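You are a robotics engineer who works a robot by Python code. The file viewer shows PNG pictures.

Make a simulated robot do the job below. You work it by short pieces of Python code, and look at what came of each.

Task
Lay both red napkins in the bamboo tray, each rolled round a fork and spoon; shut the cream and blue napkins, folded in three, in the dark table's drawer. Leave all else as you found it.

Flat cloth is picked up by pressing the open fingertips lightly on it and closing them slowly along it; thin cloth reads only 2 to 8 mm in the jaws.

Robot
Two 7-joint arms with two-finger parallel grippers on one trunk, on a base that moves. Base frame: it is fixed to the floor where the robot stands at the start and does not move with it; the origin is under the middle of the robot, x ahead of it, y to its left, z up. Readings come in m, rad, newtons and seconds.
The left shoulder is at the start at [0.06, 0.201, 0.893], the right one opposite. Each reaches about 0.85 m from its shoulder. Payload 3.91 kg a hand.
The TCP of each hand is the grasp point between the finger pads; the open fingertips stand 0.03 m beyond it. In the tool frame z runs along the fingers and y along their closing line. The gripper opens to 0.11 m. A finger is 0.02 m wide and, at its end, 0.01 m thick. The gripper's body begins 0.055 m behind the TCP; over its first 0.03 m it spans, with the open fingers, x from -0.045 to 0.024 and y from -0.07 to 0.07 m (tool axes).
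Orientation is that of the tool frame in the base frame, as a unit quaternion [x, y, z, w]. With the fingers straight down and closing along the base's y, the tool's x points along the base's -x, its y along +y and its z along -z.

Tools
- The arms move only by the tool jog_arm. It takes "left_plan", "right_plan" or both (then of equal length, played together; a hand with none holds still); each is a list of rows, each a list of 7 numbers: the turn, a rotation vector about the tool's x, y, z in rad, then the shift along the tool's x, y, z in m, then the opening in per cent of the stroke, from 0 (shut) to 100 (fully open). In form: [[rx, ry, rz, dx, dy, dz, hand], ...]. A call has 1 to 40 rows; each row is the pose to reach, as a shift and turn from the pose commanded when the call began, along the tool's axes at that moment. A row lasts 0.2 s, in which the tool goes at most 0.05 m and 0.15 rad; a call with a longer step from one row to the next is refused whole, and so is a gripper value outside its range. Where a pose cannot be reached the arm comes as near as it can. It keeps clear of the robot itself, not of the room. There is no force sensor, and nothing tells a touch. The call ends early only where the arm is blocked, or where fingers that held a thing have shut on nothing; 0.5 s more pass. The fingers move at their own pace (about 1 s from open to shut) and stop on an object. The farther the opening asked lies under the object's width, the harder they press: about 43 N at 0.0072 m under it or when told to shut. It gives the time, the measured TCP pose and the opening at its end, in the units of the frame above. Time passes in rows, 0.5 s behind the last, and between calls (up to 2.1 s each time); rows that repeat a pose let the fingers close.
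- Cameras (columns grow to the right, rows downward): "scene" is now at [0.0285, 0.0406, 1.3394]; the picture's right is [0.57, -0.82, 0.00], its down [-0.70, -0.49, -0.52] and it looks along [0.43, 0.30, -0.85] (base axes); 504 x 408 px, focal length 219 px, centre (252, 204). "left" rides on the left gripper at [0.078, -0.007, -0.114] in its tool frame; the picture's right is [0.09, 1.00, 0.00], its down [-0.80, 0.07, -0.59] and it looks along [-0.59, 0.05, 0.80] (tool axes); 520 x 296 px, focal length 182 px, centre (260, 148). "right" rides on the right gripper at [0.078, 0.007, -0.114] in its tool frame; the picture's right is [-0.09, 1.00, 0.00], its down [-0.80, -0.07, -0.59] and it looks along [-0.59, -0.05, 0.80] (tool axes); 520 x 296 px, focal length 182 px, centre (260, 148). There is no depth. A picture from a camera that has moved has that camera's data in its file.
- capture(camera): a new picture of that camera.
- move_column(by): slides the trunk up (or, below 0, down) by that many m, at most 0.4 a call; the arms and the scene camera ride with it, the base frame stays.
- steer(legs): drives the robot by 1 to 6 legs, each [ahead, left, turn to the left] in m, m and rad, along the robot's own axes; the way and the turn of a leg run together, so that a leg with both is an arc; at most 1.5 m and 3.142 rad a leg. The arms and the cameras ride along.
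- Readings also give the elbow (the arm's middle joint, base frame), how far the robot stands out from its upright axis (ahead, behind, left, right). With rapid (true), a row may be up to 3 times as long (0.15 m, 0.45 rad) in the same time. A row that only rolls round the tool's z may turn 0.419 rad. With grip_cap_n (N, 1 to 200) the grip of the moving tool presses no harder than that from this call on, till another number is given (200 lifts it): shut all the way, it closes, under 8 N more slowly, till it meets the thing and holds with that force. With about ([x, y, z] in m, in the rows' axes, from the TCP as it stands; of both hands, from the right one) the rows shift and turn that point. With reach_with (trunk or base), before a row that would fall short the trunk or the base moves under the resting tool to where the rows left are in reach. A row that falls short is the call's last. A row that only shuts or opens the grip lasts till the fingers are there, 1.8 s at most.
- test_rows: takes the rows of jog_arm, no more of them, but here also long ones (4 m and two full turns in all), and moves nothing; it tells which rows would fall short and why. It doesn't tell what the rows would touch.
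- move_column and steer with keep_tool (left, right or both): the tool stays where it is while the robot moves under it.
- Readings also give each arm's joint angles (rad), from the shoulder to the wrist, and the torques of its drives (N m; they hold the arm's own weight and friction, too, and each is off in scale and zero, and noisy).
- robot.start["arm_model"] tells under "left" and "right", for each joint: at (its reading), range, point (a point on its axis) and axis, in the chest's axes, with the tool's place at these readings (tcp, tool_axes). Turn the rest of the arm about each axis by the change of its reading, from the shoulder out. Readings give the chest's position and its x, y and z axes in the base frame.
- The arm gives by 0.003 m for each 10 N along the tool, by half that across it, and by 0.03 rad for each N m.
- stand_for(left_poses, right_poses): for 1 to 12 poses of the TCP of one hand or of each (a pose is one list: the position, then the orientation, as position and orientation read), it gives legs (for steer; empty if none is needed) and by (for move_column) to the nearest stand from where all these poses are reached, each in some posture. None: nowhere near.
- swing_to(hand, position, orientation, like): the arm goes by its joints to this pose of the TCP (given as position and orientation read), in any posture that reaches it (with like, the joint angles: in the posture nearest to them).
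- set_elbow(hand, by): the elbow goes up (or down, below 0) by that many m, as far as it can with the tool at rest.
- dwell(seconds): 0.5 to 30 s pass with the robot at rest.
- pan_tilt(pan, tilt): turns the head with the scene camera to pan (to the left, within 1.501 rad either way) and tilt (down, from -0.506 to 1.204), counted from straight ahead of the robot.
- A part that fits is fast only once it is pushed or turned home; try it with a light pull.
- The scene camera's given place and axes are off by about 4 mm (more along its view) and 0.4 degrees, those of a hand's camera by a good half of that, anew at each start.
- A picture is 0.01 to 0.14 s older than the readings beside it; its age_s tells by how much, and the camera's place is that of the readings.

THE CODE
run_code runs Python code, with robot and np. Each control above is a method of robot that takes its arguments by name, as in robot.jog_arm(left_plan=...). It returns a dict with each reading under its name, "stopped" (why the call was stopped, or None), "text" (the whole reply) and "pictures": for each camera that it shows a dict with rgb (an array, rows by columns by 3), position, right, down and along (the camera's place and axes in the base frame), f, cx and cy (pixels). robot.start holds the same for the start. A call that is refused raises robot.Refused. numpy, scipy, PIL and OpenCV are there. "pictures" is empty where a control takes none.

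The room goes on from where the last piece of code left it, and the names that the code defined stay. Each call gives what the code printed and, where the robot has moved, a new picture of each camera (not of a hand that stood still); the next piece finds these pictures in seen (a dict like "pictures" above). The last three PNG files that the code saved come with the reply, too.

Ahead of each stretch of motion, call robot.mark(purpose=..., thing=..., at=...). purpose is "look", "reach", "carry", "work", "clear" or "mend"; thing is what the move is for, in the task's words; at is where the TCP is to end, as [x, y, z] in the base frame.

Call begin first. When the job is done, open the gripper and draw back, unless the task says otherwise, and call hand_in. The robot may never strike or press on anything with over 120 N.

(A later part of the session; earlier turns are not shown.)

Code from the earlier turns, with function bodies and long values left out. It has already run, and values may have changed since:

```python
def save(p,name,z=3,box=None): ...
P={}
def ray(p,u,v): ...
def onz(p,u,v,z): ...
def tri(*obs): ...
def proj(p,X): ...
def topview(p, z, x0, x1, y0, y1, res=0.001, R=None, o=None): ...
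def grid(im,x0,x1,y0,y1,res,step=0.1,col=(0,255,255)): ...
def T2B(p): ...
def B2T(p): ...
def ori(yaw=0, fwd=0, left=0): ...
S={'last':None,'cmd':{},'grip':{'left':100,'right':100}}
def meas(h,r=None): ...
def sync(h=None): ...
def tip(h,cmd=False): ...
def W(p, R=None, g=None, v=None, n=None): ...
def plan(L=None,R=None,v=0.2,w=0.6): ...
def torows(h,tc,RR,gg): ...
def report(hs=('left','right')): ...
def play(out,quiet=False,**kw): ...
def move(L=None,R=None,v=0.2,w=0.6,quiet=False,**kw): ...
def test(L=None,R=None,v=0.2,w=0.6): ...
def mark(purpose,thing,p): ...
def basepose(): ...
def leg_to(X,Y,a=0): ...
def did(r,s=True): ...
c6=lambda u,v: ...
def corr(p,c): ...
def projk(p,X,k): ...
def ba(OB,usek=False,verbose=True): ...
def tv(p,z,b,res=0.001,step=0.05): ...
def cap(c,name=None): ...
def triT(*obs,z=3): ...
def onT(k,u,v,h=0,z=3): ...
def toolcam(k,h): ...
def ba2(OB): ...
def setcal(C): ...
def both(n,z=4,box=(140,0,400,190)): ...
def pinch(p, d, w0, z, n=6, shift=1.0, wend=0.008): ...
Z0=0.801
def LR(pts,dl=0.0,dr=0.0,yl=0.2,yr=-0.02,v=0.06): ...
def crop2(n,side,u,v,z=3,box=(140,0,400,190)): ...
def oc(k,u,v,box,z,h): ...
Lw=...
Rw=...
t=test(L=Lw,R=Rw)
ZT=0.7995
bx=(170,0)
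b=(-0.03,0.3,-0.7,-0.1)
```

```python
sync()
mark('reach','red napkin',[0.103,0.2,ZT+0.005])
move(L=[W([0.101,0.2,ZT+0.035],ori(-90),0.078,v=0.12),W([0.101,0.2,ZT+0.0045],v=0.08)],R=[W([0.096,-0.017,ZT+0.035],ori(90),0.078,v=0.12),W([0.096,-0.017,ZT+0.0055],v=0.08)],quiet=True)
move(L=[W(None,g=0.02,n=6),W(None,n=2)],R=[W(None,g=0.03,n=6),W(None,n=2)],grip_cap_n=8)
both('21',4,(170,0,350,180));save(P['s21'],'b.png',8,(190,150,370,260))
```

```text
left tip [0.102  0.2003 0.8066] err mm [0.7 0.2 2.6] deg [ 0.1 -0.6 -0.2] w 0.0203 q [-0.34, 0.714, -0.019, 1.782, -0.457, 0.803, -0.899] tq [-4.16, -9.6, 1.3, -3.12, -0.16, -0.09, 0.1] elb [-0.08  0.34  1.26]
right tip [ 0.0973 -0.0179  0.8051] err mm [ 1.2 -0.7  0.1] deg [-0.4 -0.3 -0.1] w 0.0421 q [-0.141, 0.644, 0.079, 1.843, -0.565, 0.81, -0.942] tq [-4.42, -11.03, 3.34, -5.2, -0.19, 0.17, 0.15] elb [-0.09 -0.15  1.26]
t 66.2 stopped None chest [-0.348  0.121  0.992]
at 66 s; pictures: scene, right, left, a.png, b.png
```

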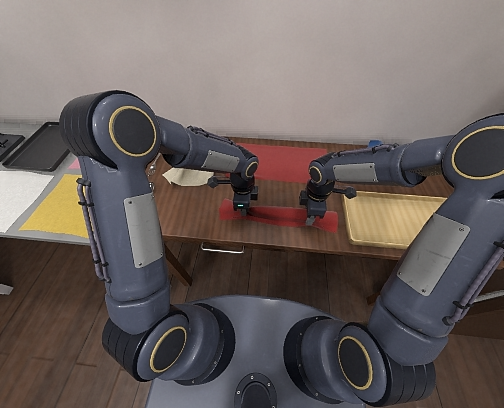

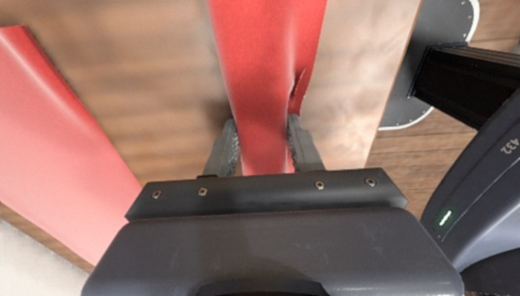

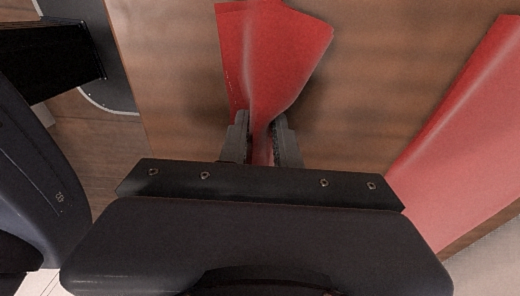

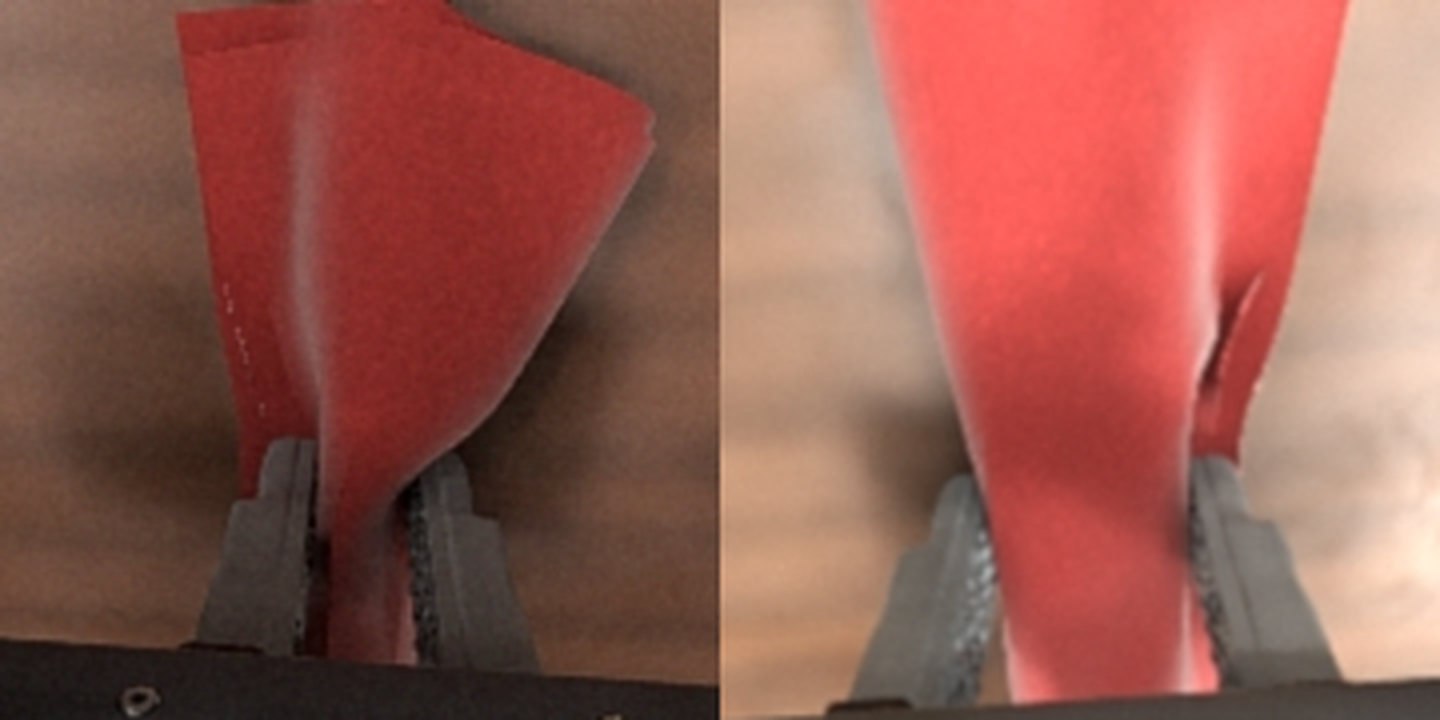

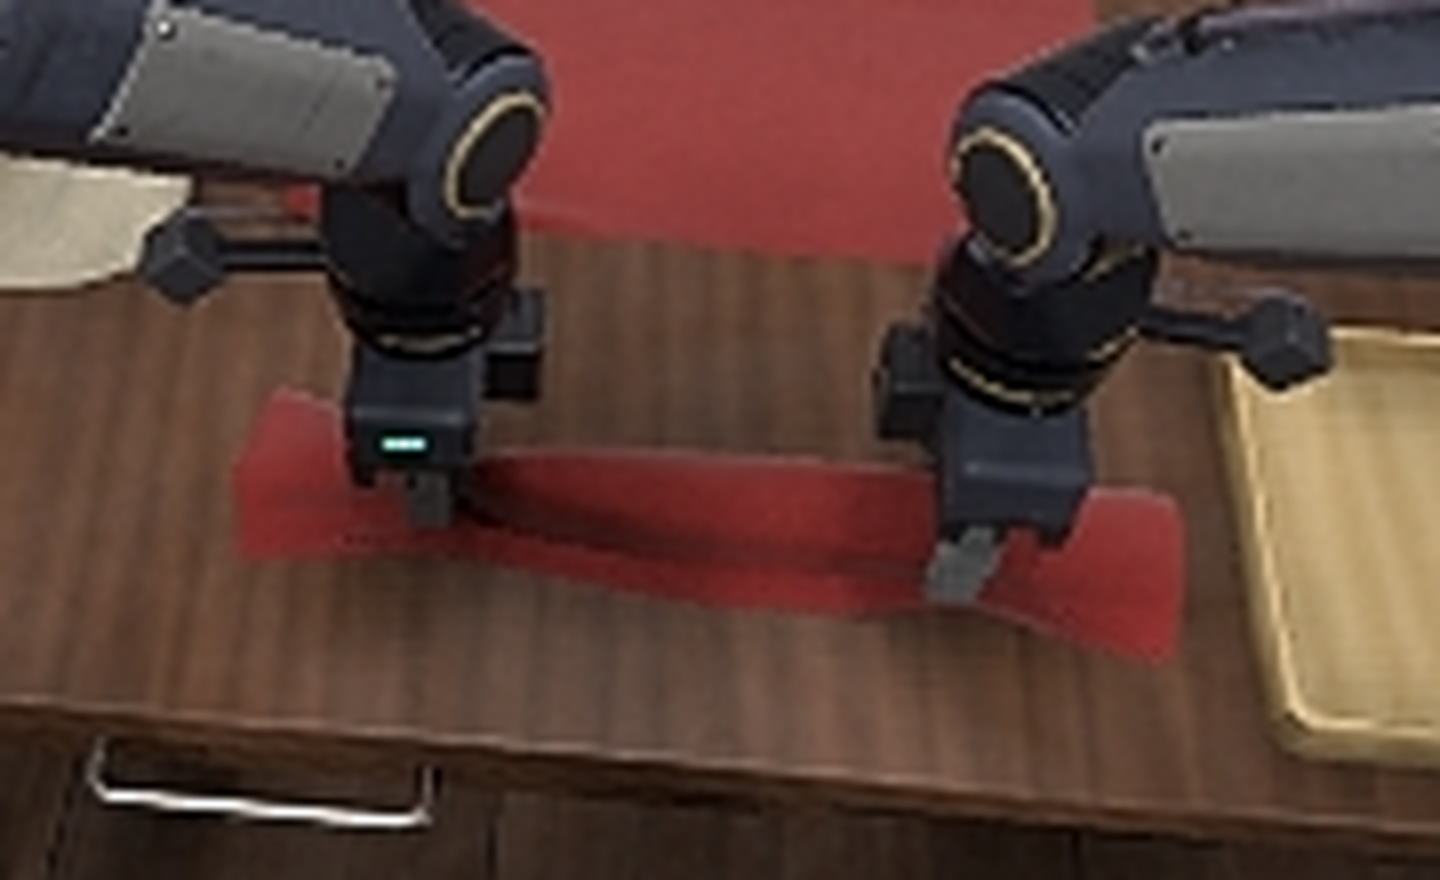

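```python
move(L=[W([0.101,0.2,ZT+0.007],g=0.006,n=3),W(None,n=2)],grip_cap_n=8)
both('22',4,(170,0,350,180));save(P['s22'],'b.png',8,(190,150,370,260))
```

```text
left tip [0.1018 0.1999 0.8079] err mm [ 0.5 -0.   1.4] deg [-0.  -0.6 -0.2] w 0.0164 q [-0.339, 0.712, -0.017, 1.782, -0.456, 0.808, -0.902] tq [-4.75, -10.32, 1.57, -3.24, -0.1, -0.16, 0.09] elb [-0.08  0.34  1.26]
t 67.8 stopped None chest [-0.348  0.121  0.992]
at 68 s; pictures: scene, left, a.png, b.png
```

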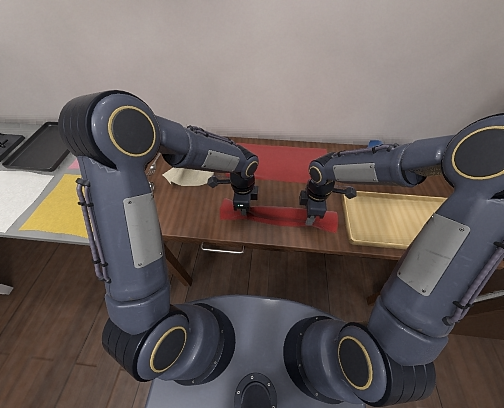

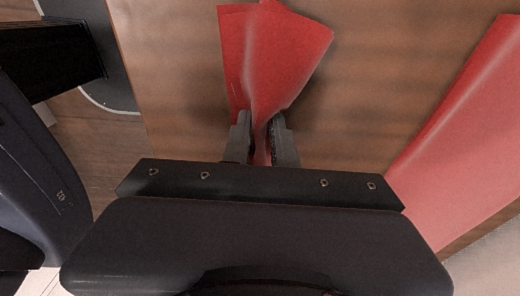

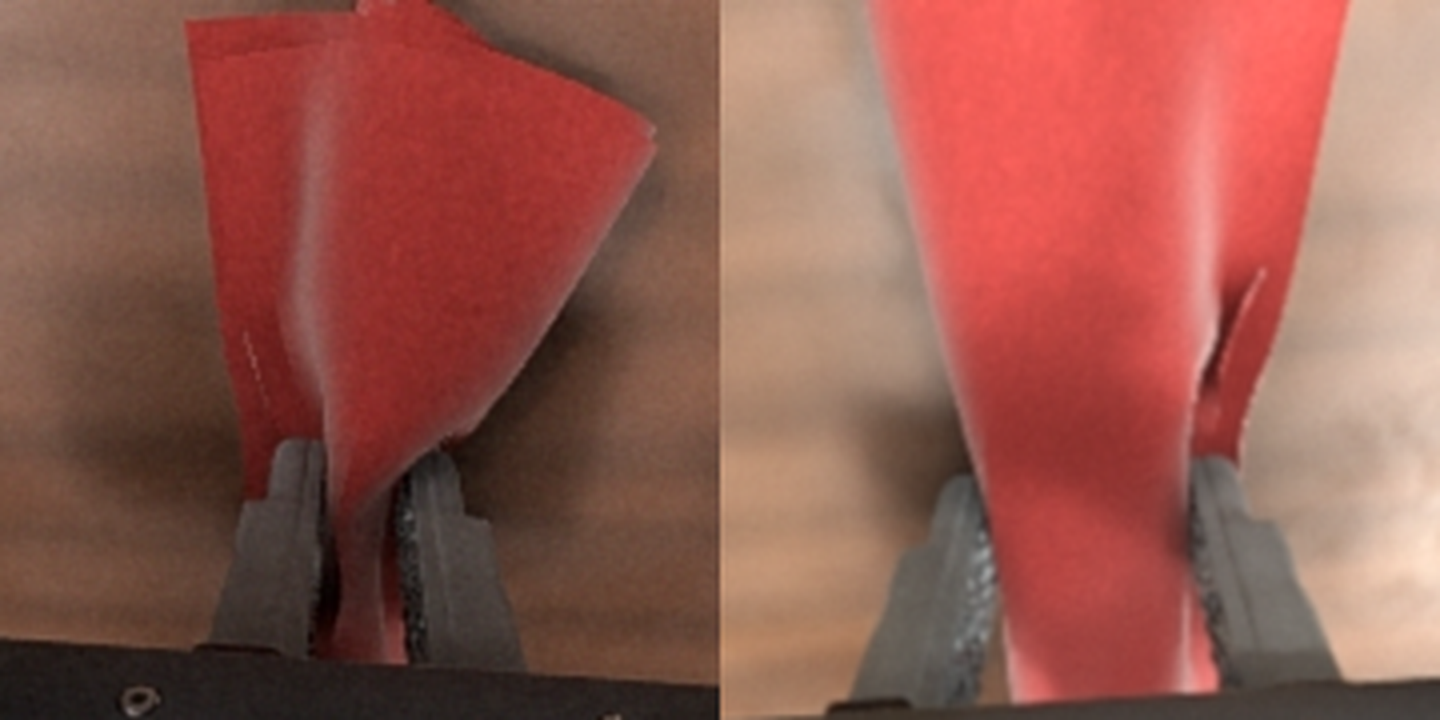

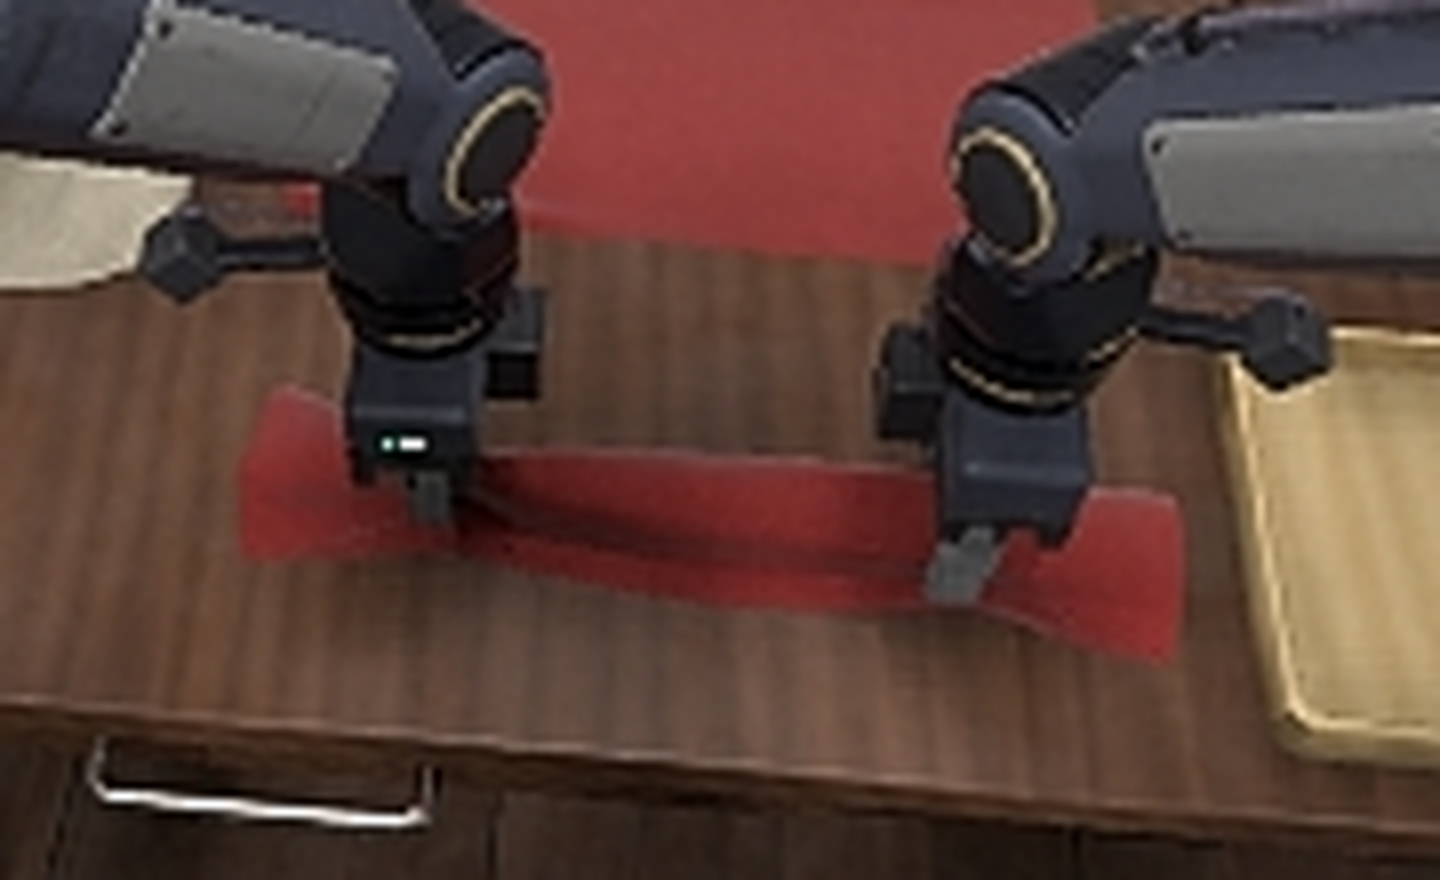

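```python
mark('carry','red napkin',[0.12,0.2,ZT+0.07])
move(L=[W([0.103,0.2,ZT+0.035],v=0.08),W([0.115,0.2,ZT+0.072],v=0.1)],R=[W([0.1,-0.017,ZT+0.034],v=0.08),W([0.115,-0.017,ZT+0.071],v=0.1)])
both('23',4,(170,0,350,180));save(P['s23'],'b.png',8,(190,150,370,260))
```

```text
STOPPED time_s: 69.3
left_position: [0.4854, 0.2182, 0.9003]
left_orientation: [0.578, 0.816, 0.003, 0.002]
left_grip_width: 0.0061
left_joint angles: [-0.347, 0.621, 0.019, 1.682, -0.408, 1.0, -0.949]
left_joint torques: [-5.66, -11.19, 2.19, -4.65, -0.03, -0.01, 0.12]
left_elbow: [0.229, 0.29, 1.273]
right_position: [0.5568, 0.0129, 0.8997]
right_orientation: [0.815, -0.579, 0.005, 0.0]
right_grip_width: 0.0421
right_joint angles: [-0.154, 0.559, 0.127, 1.724, -0.496, 1.012, -1.012]
right_joint torques: [-4.74, -11.27, 3.58, -6.48, -0.15, 0.03, 0.23]
right_elbow: [0.385, -0.192, 1.271]
left joints a
left tip [0.115  0.2006 0.8703] err mm [-0.3  0.6 -1.2] deg [ 0.  -0.4  0.2] w 0.0061 q [-0.347, 0.621, 0.019, 1.682, -0.408, 1.0, -0.949] tq [-5.66, -11.19, 2.19, -4.65, -0.03, -0.01, 0.12] elb [-0.1   0.35  1.27]
right tip [ 0.1148 -0.017   0.8697] err mm [-0.3  0.3 -0.8] deg [-0.5 -0.3  0. ] w 0.0421 q [-0.154, 0.559, 0.127, 1.724, -0.496, 1.012, -1.012] tq [-4.74, -11.27, 3.58, -6.48, -0.15, 0.03, 0.23] elb [-0.11 -0.15  1.27]
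t 69.3 stopped stopped in row 4 (left hand): the held thing left the tool; the commanded pose is now the measured one chest [-0.348  0.121  0.992]
Traceback (most recent call last):
  File "code34", line 3, in <module>
    move(L=[W([0.103,0.2,ZT+0.035],v=0.08),W([0.115,0.2,ZT+0.072],v=0.1)],R=[W([0.1,-0.017,ZT+0.034],v=0.08),W([0.115,-0.017,ZT+0.071],v=0.1)])
    ~~~~^^^^^^^^^^^^^^^^^^^^^^^^^^^^^^^^^^^^^^^^^^^^^^^^^^^^^^^^^^^^^^^^^^^^^^^^^^^^^^^^^^^^^^^^^^^^^^^^^^^^^^^^^^^^^^^^^^^^^^^^^^^^^^^^^^^^^^^
RuntimeError: stopped
at 69 s; pictures: scene, right, left
```

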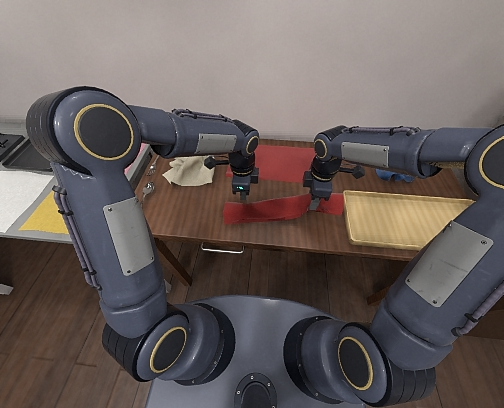

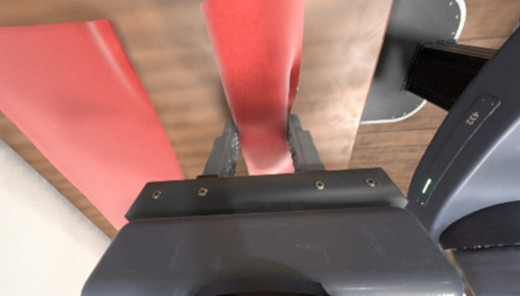

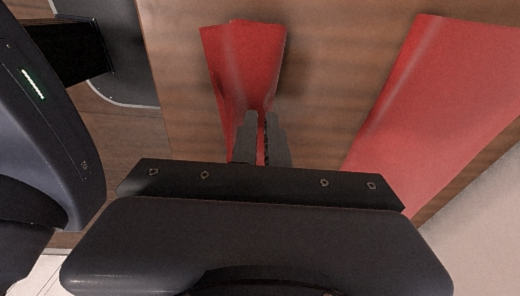

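```python
both('23',4,(170,0,350,180));save(P['s23'],'b.png',8,(190,150,370,260))
```

```text
at 69 s; pictures: a.png, b.png
```

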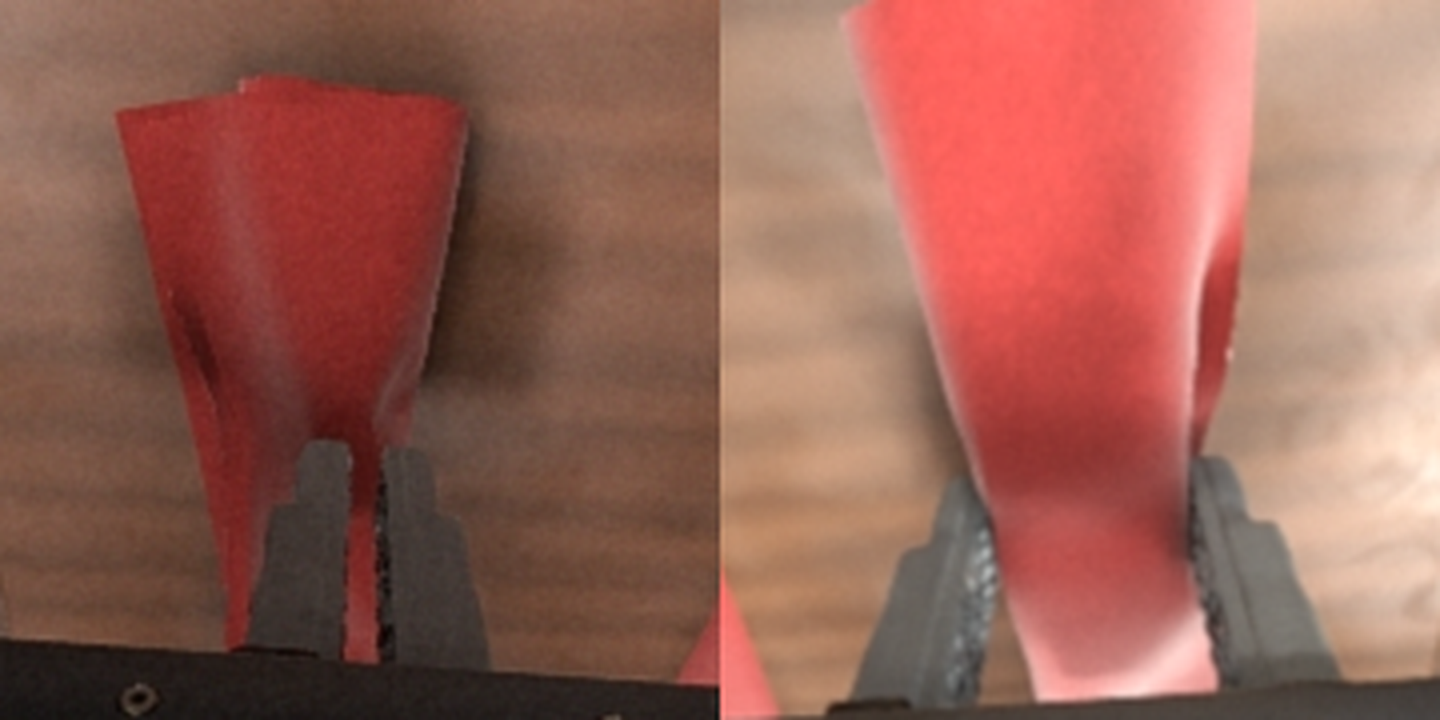

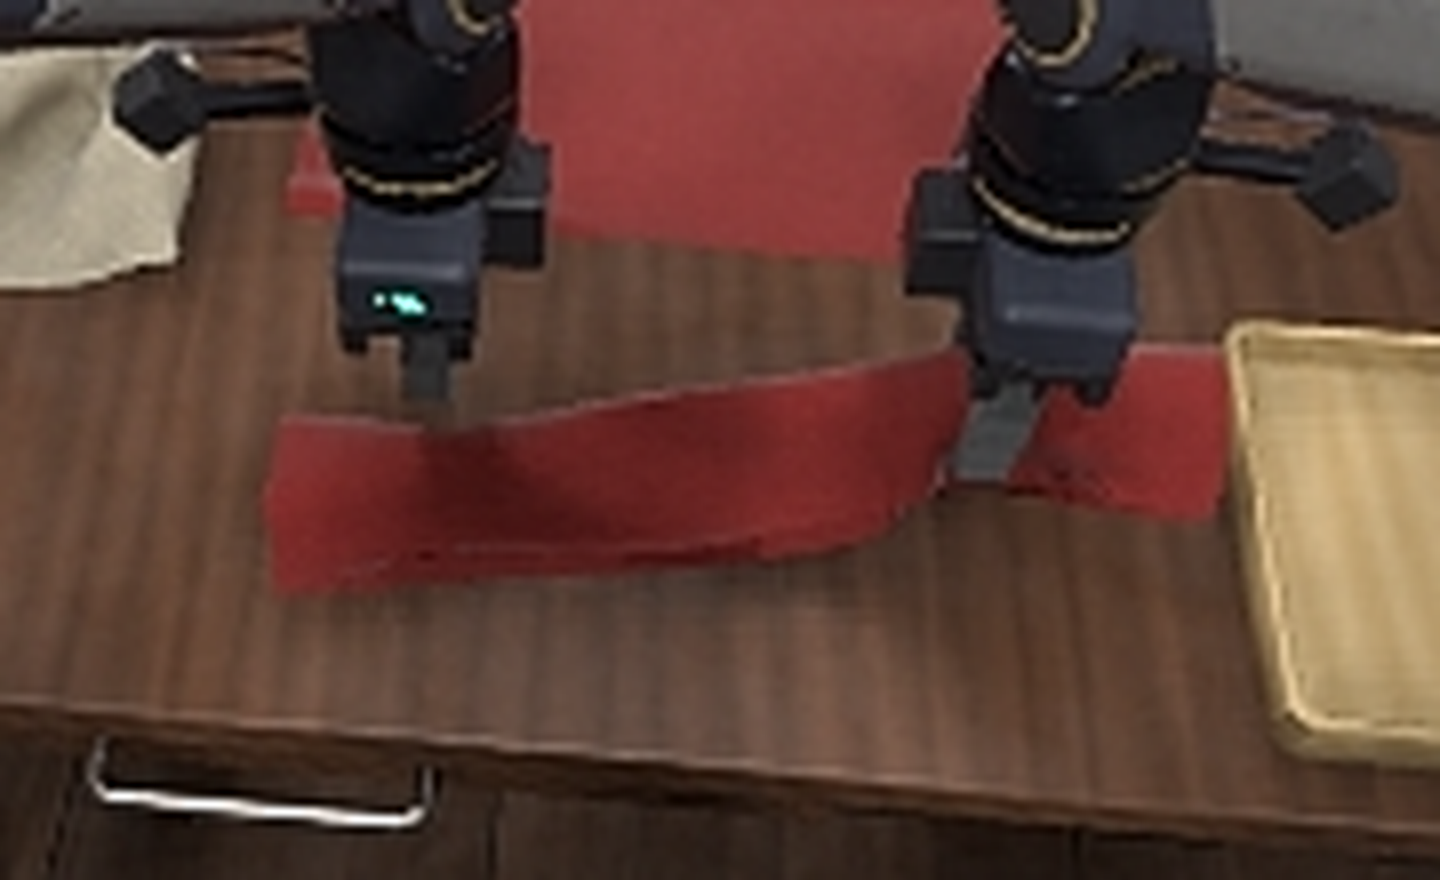

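```python
print('bulge',oc('l23',420,380,bx,4,0.018),'end',oc('l23',465,105,bx,4,0.012),oc('l23',118,113,bx,4,0.002))
S['grip']['left']=0.006/0.11*100
mark('mend','red napkin',[0.095,0.15,ZT+0.05])
move(L=[W([0.1,0.175,ZT+0.068],g=0.04,n=3),W([0.095,0.15,ZT+0.055],g=0.075,n=3)],R=[W([0.104,-0.024,ZT+0.035],v=0.08),W([0.094,-0.03,ZT+0.0065],v=0.06)])
both('24',4,(170,0,350,180));save(P['s24'],'b.png',8,(190,150,370,260))
```

```text
bulge [0.131  0.206  0.8175] end [0.1333 0.2697 0.8115] [0.0501 0.2604 0.8015]
left tip [0.0945 0.1499 0.8542] err mm [-0.4 -0.2 -0.3] deg [0.2 0.3 0. ] w 0.0751 q [-0.449, 0.689, 0.031, 1.698, -0.414, 0.96, -0.815] tq [-4.76, -11.33, 2.05, -4.45, -0.05, 0.0, 0.02] elb [-0.1   0.32  1.27]
right tip [ 0.0937 -0.0307  0.8054] err mm [-0.2 -0.7 -0.6] deg [ 0.1  0.1 -0.1] w 0.0419 q [-0.115, 0.621, 0.077, 1.864, -0.569, 0.803, -0.967] tq [-4.43, -10.7, 3.36, -5.13, -0.12, 0.08, 0.11] elb [-0.1  -0.15  1.26]
t 70.9 stopped None chest [-0.348  0.121  0.992]
at 71 s; pictures: scene, right, left, a.png, b.png
```

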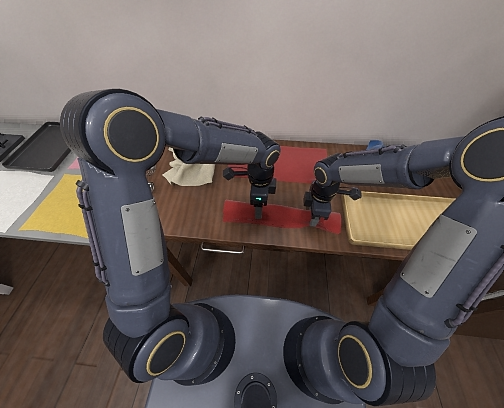

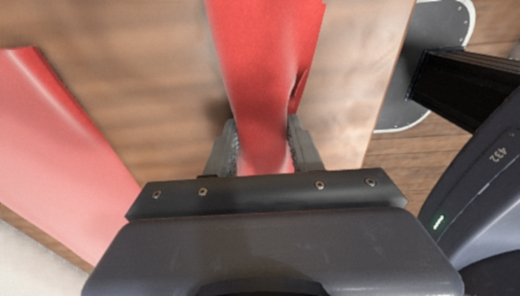

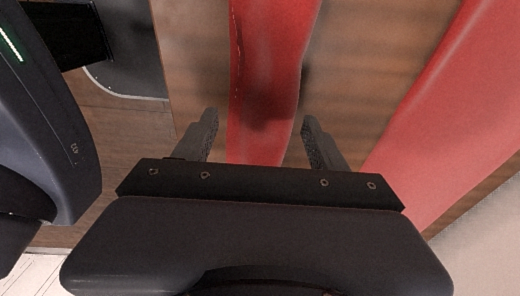

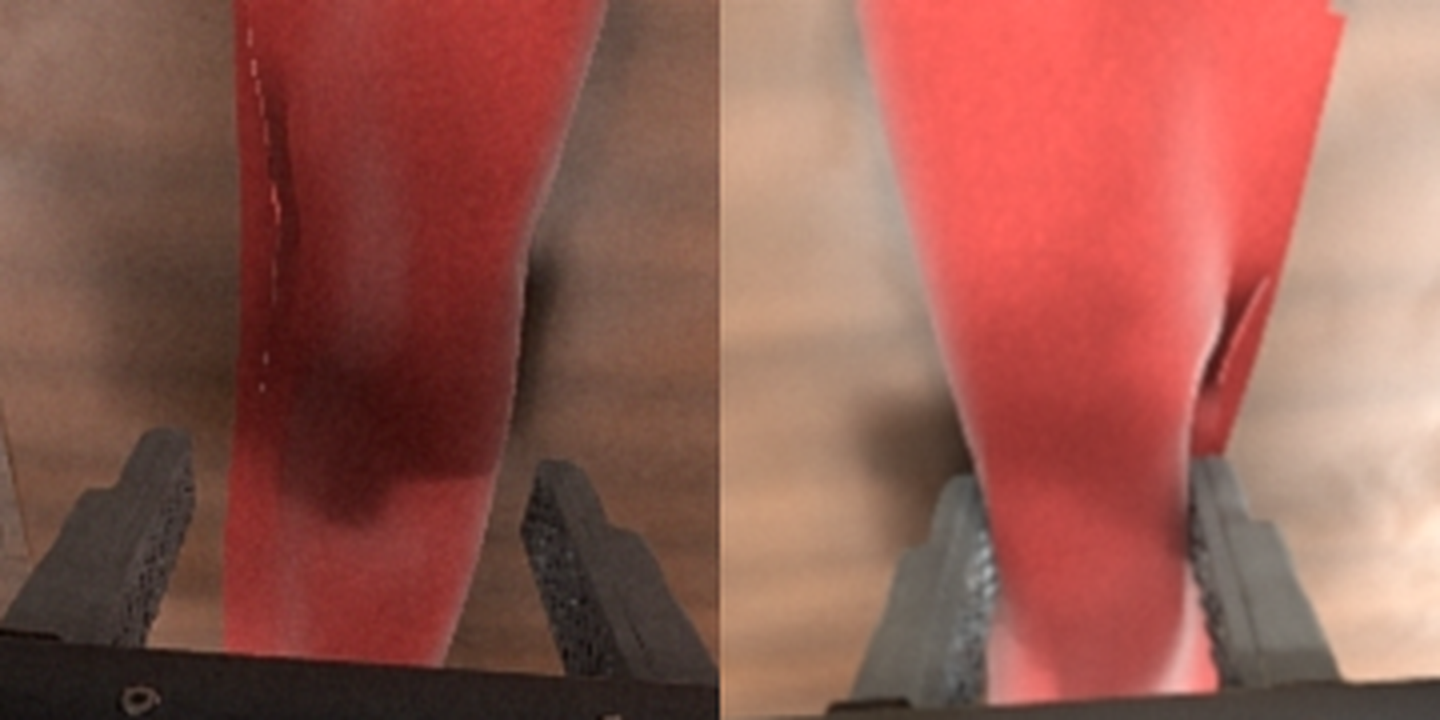

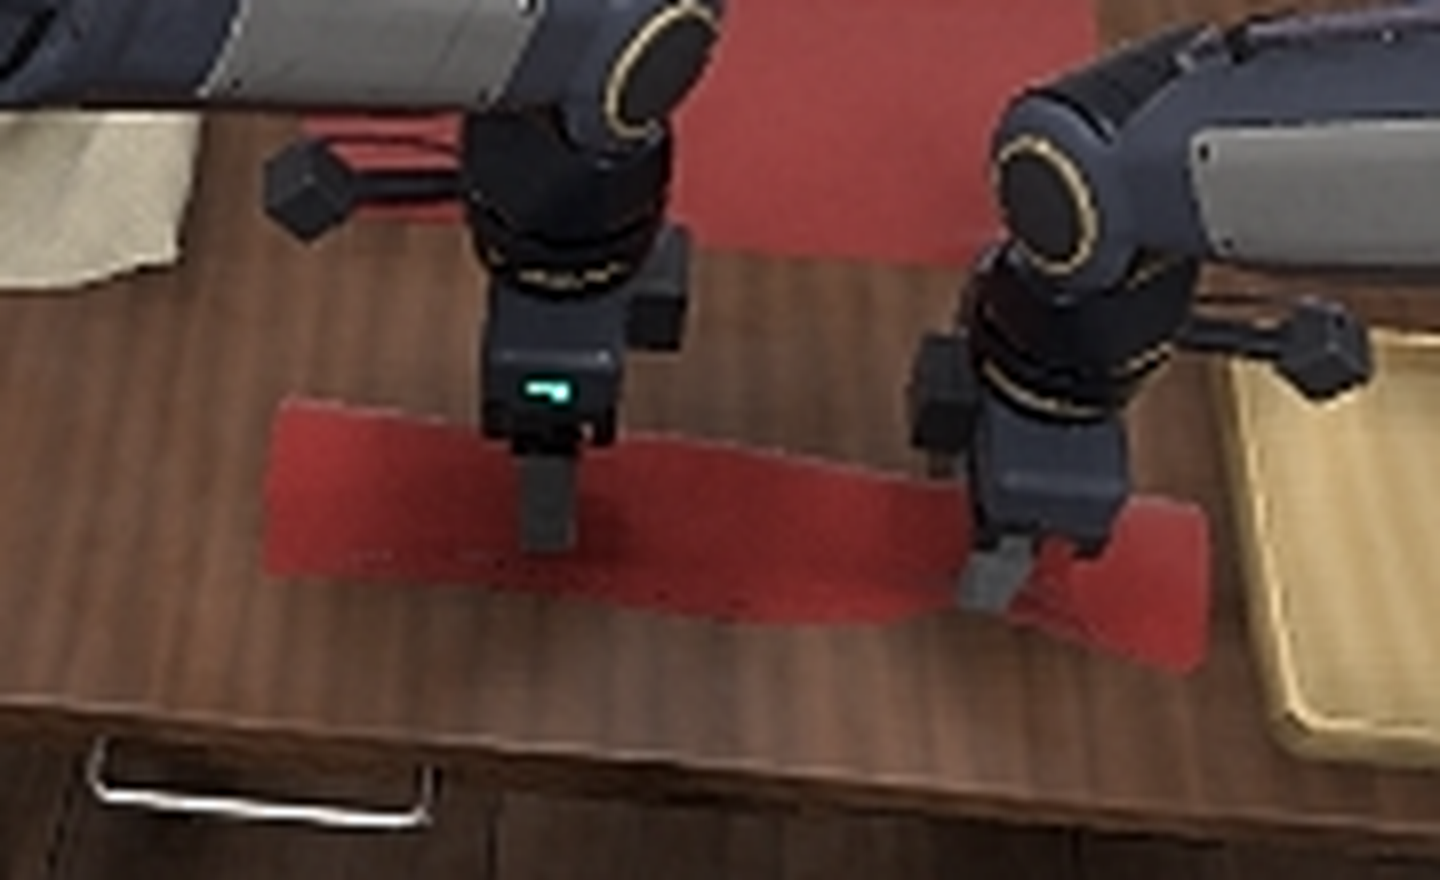

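```python
print([oc('l24',u,v,bx,4,0.002) for u,v in((238,200),(232,450),(224,640))],[oc('l24',u,v,bx,4,0.014) for u,v in((607,5),(528,250),(498,470),(442,660))])
sync('left')
mark('mend','red napkin',[0.102,0.138,ZT+0.004])
move(L=[W([0.1,0.138,ZT+0.03],g=0.082,v=0.1),W([0.1,0.138,ZT+0.0045],v=0.08),W(None,g=0.0)],grip_cap_n=14)
both('25',4,(170,0,350,180));save(P['s25'],'b.png',8,(190,150,370,260))
```

```text
[array([0.0606, 0.1959, 0.8015]), array([0.058 , 0.1299, 0.8015]), array([0.0539, 0.056 , 0.8015])] [array([0.1356, 0.2387, 0.8135]), array([0.13  , 0.1932, 0.8135]), array([0.1344, 0.1361, 0.8135]), array([0.1297, 0.0639, 0.8135])]
left tip [0.1001 0.1378 0.8047] err mm [ 0.  -0.1  0.7] deg [-0.3 -0.2 -0.1] w 0.0131 q [-0.442, 0.808, 0.016, 1.695, -0.443, 0.841, -0.782] tq [-4.14, -12.05, 1.65, -3.66, -0.11, 0.07, 0.1] elb [-0.07  0.3   1.25]
t 77.4 stopped None chest [-0.348  0.121  0.992]
at 78 s; pictures: scene, left, a.png, b.png
```

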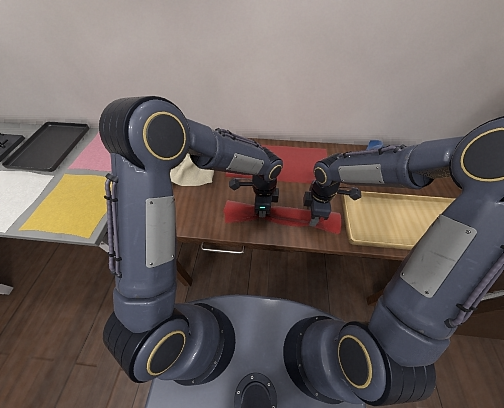

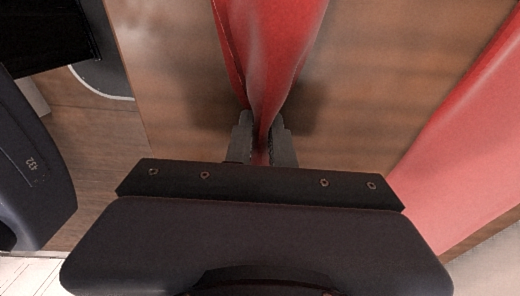

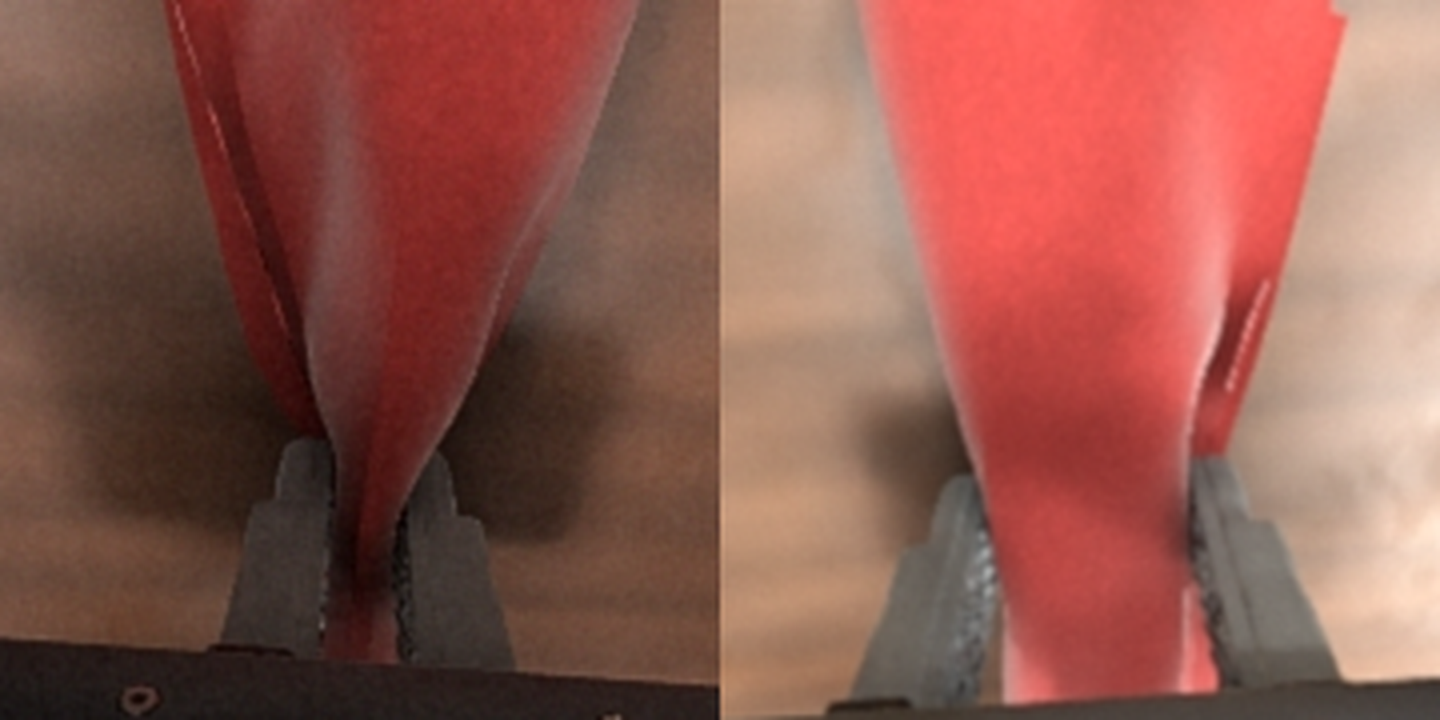

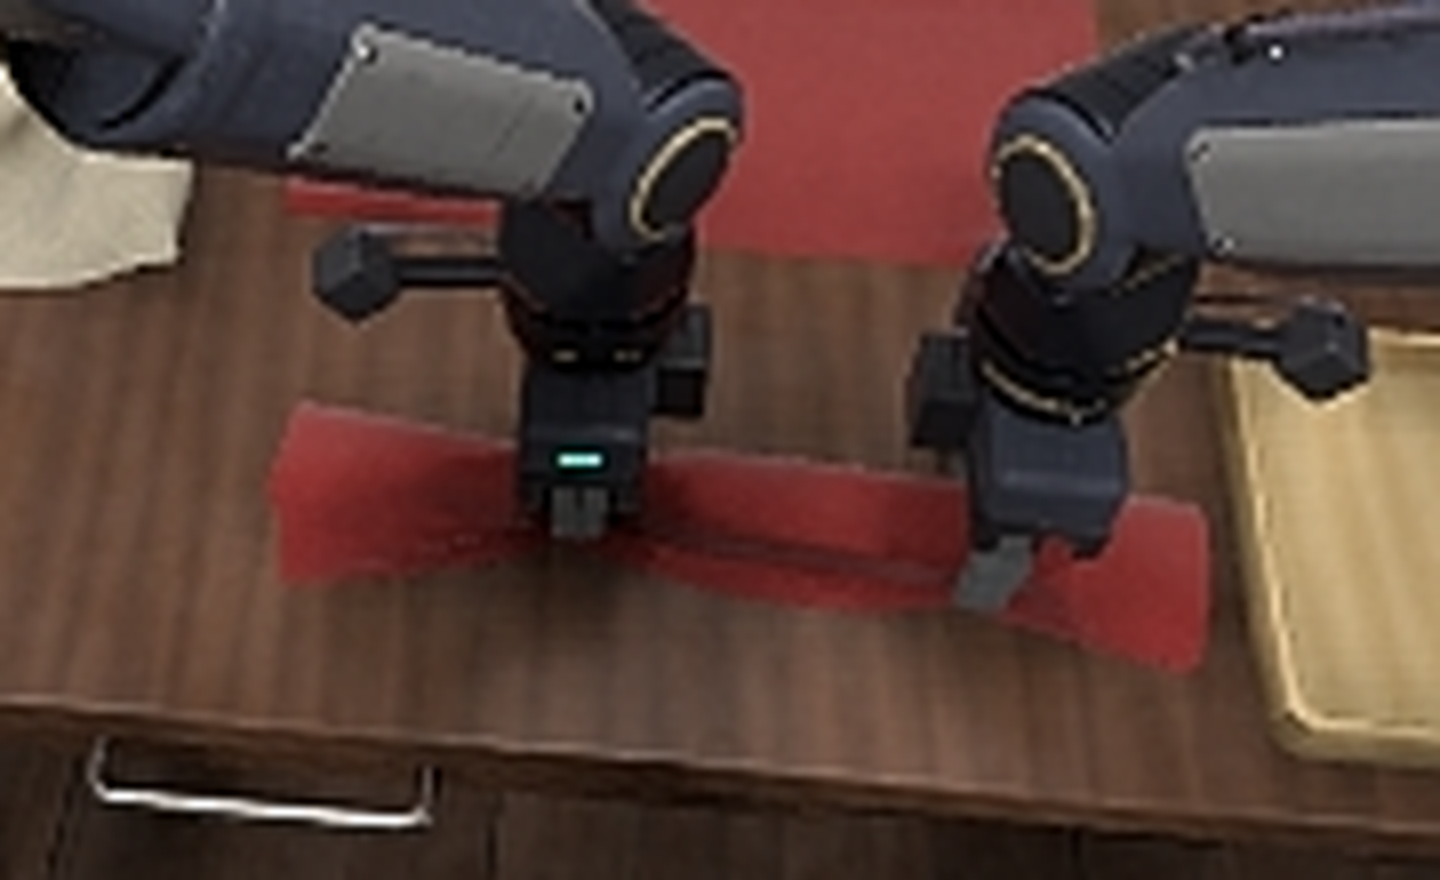

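```python
mark('carry','red napkin',[0.11,0.138,ZT+0.065])
S['grip']['right']=0.0
move(L=[W([0.101,0.138,ZT+0.03],v=0.07),W([0.112,0.138,ZT+0.068],v=0.1)],R=[W([0.097,-0.03,ZT+0.032],v=0.07),W([0.11,-0.03,ZT+0.069],v=0.1)])
both('26',4,(170,0,350,180));save(P['s26'],'b.png',8,(190,150,370,260))
```

```text
left tip [0.1122 0.138  0.8679] err mm [-0.1  0.1  0.4] deg [-0.1 -0.4 -0.3] w 0.0121 q [-0.452, 0.716, 0.049, 1.606, -0.408, 1.023, -0.829] tq [-5.58, -12.18, 2.04, -4.29, -0.11, -0.19, 0.12] elb [-0.09  0.32  1.26]
right tip [ 0.1101 -0.0301  0.8687] err mm [ 0.2 -0.2  0.2] deg [0.1 0.1 0. ] w 0.0419 q [-0.127, 0.534, 0.126, 1.752, -0.497, 1.0, -1.037] tq [-4.67, -10.31, 3.44, -5.81, -0.24, -0.01, 0.26] elb [-0.12 -0.16  1.27]
t 79.3 stopped None chest [-0.348  0.121  0.992]
at 79 s; pictures: scene, right, left, a.png, b.png
```

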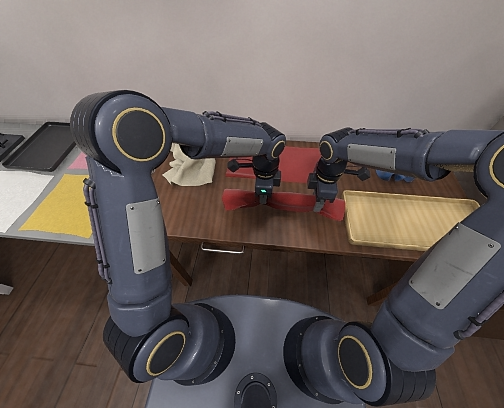

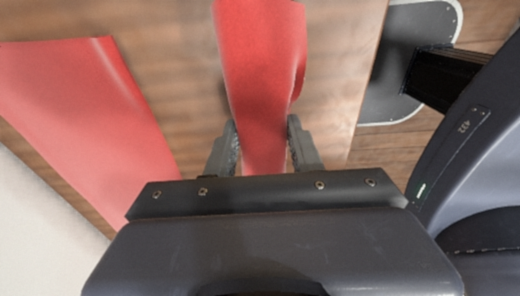

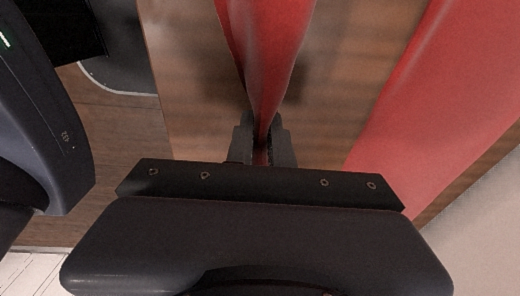

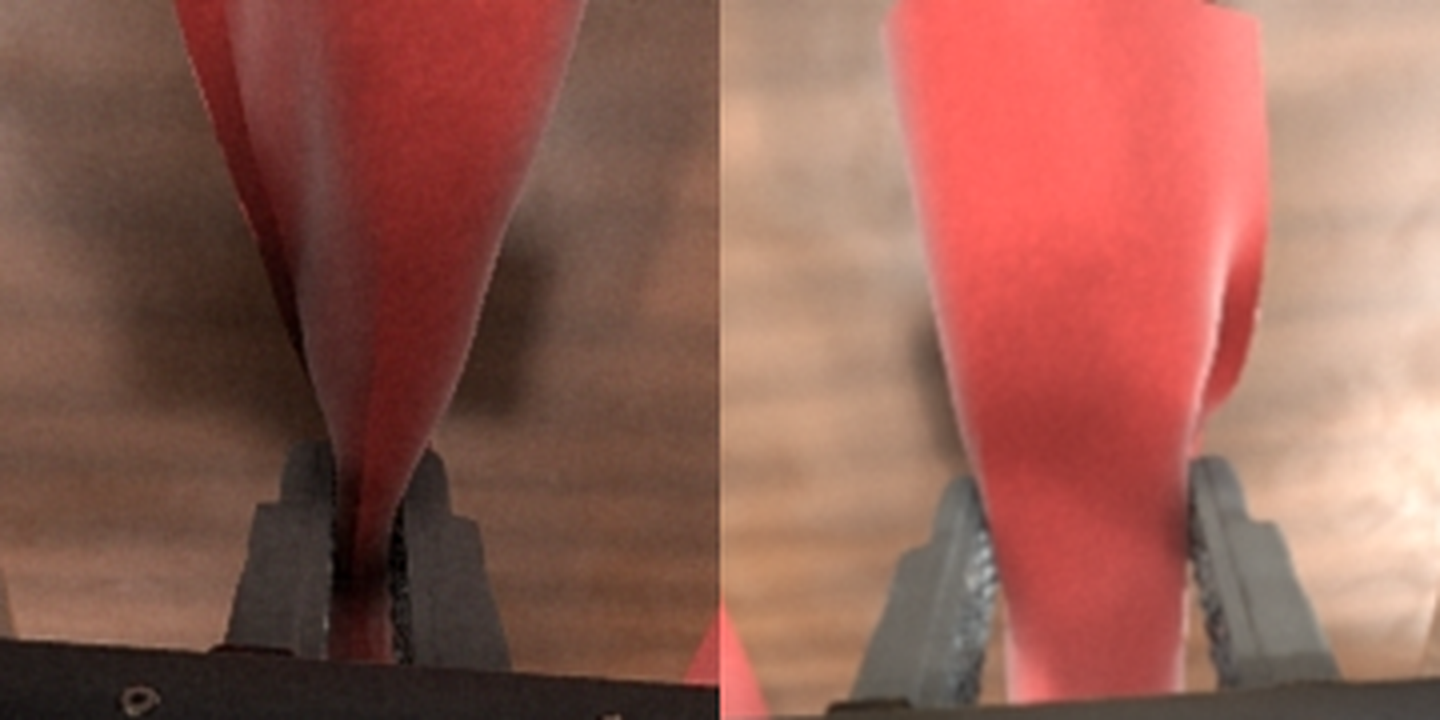

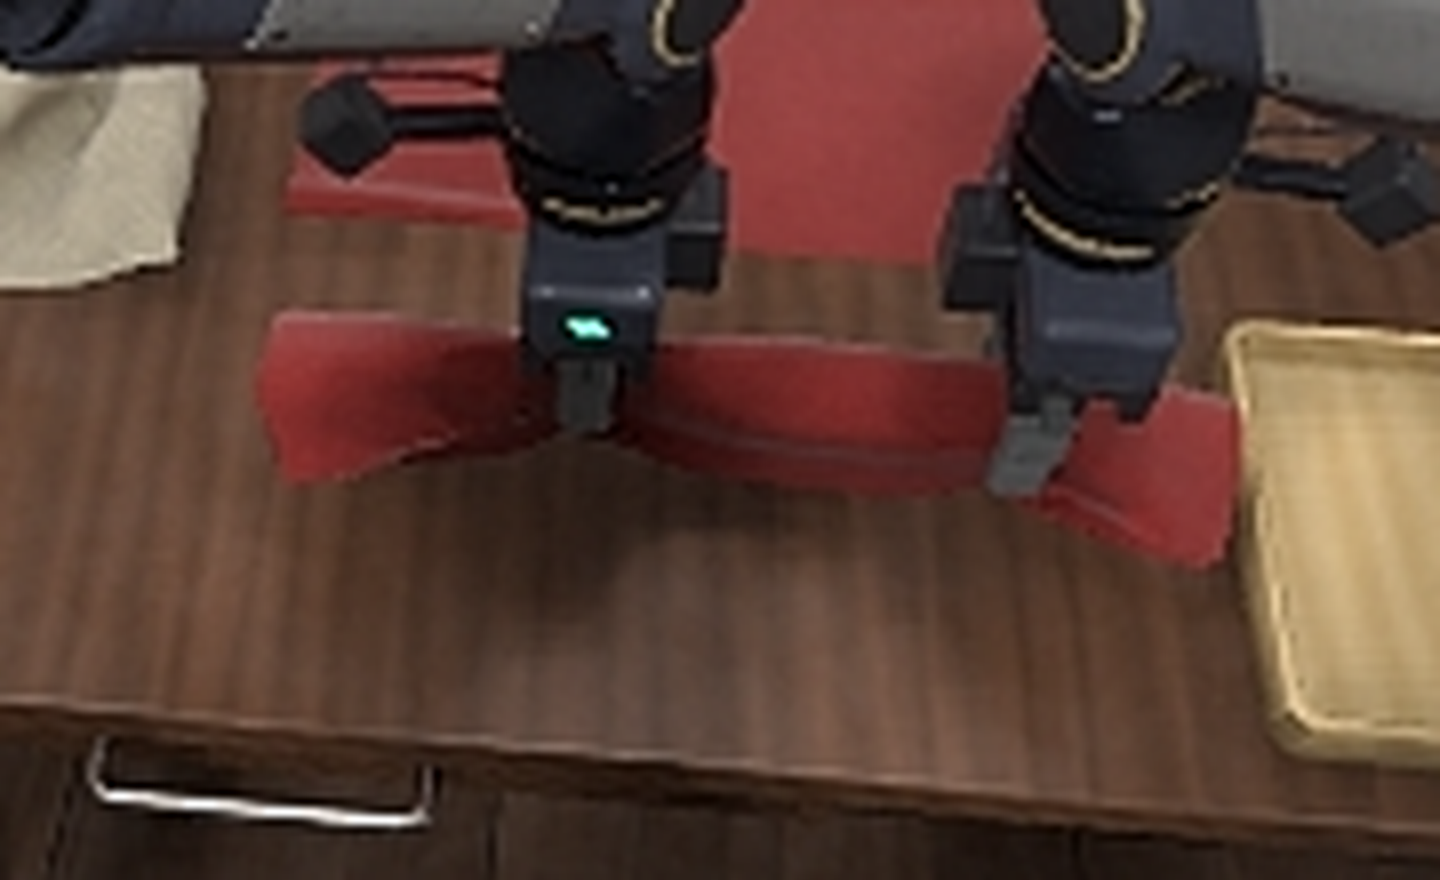

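```python
mark('carry','red napkin',[0.14,-0.302,ZT+0.05])
did(robot.steer(legs=[leg_to(-0.37,-0.15)]));report();print(basepose())
Lw=[W([0.135,-0.302,ZT+0.055],ori(-90,12),v=0.15)];Rw=[W([0.134,-0.47,ZT+0.057],ori(90,12),v=0.15)]
test(L=Lw+[W([0.068,-0.302,ZT+0.01],ori(-90,22))],R=Rw+[W([0.068,-0.47,ZT+0.01],ori(90,22))])
move(L=Lw,R=Rw)
both('27',3,(100,0,420,180));save(P['s27'],'b.png',7,(220,140,440,290))
```

```text
left tip [ 0.0926 -0.1322  0.8679] err mm [0. 0. 0.] deg [0. 0. 0.] w 0.0121 q [-0.45, 0.716, 0.049, 1.604, -0.408, 1.023, -0.829] tq [-4.87, -12.43, 2.39, -4.84, -0.05, -0.01, 0.04] elb [-0.11  0.05  1.26]
right tip [ 0.0921 -0.3005  0.8685] err mm [0. 0. 0.] deg [0. 0. 0.] w 0.0419 q [-0.127, 0.534, 0.126, 1.752, -0.497, 0.998, -1.037] tq [-4.35, -10.8, 3.38, -5.97, -0.14, 0.11, 0.22] elb [-0.14 -0.43  1.27]
t 89.1 stopped None chest [-0.368 -0.154  0.992]
[-0.3723 -0.1521  0.003 ]
9 rows: every row is in reach
left tip [ 0.1345 -0.3027  0.8545] err mm [-0.6 -0.8 -0. ] deg [ 0.2 -0.1 -0. ] w 0.0119 q [-0.737, 1.056, 0.019, 1.208, -0.497, 1.018, -0.572] tq [-5.52, -17.14, 1.63, -4.87, -0.24, -0.27, 0.07] elb [-0.09 -0.08  1.22]
right tip [ 0.1339 -0.4704  0.8565] err mm [-0.2 -0.5 -0. ] deg [ 0.1 -0.   0.2] w 0.0421 q [0.253, 0.433, 0.077, 1.742, -0.494, 0.745, -1.466] tq [-4.28, -10.97, 3.66, -6.45, -0.14, -0.2, 0.21] elb [-0.17 -0.49  1.27]
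t 91.1 stopped None chest [-0.368 -0.155  0.992]
at 91 s; pictures: scene, right, left, a.png, b.png
```

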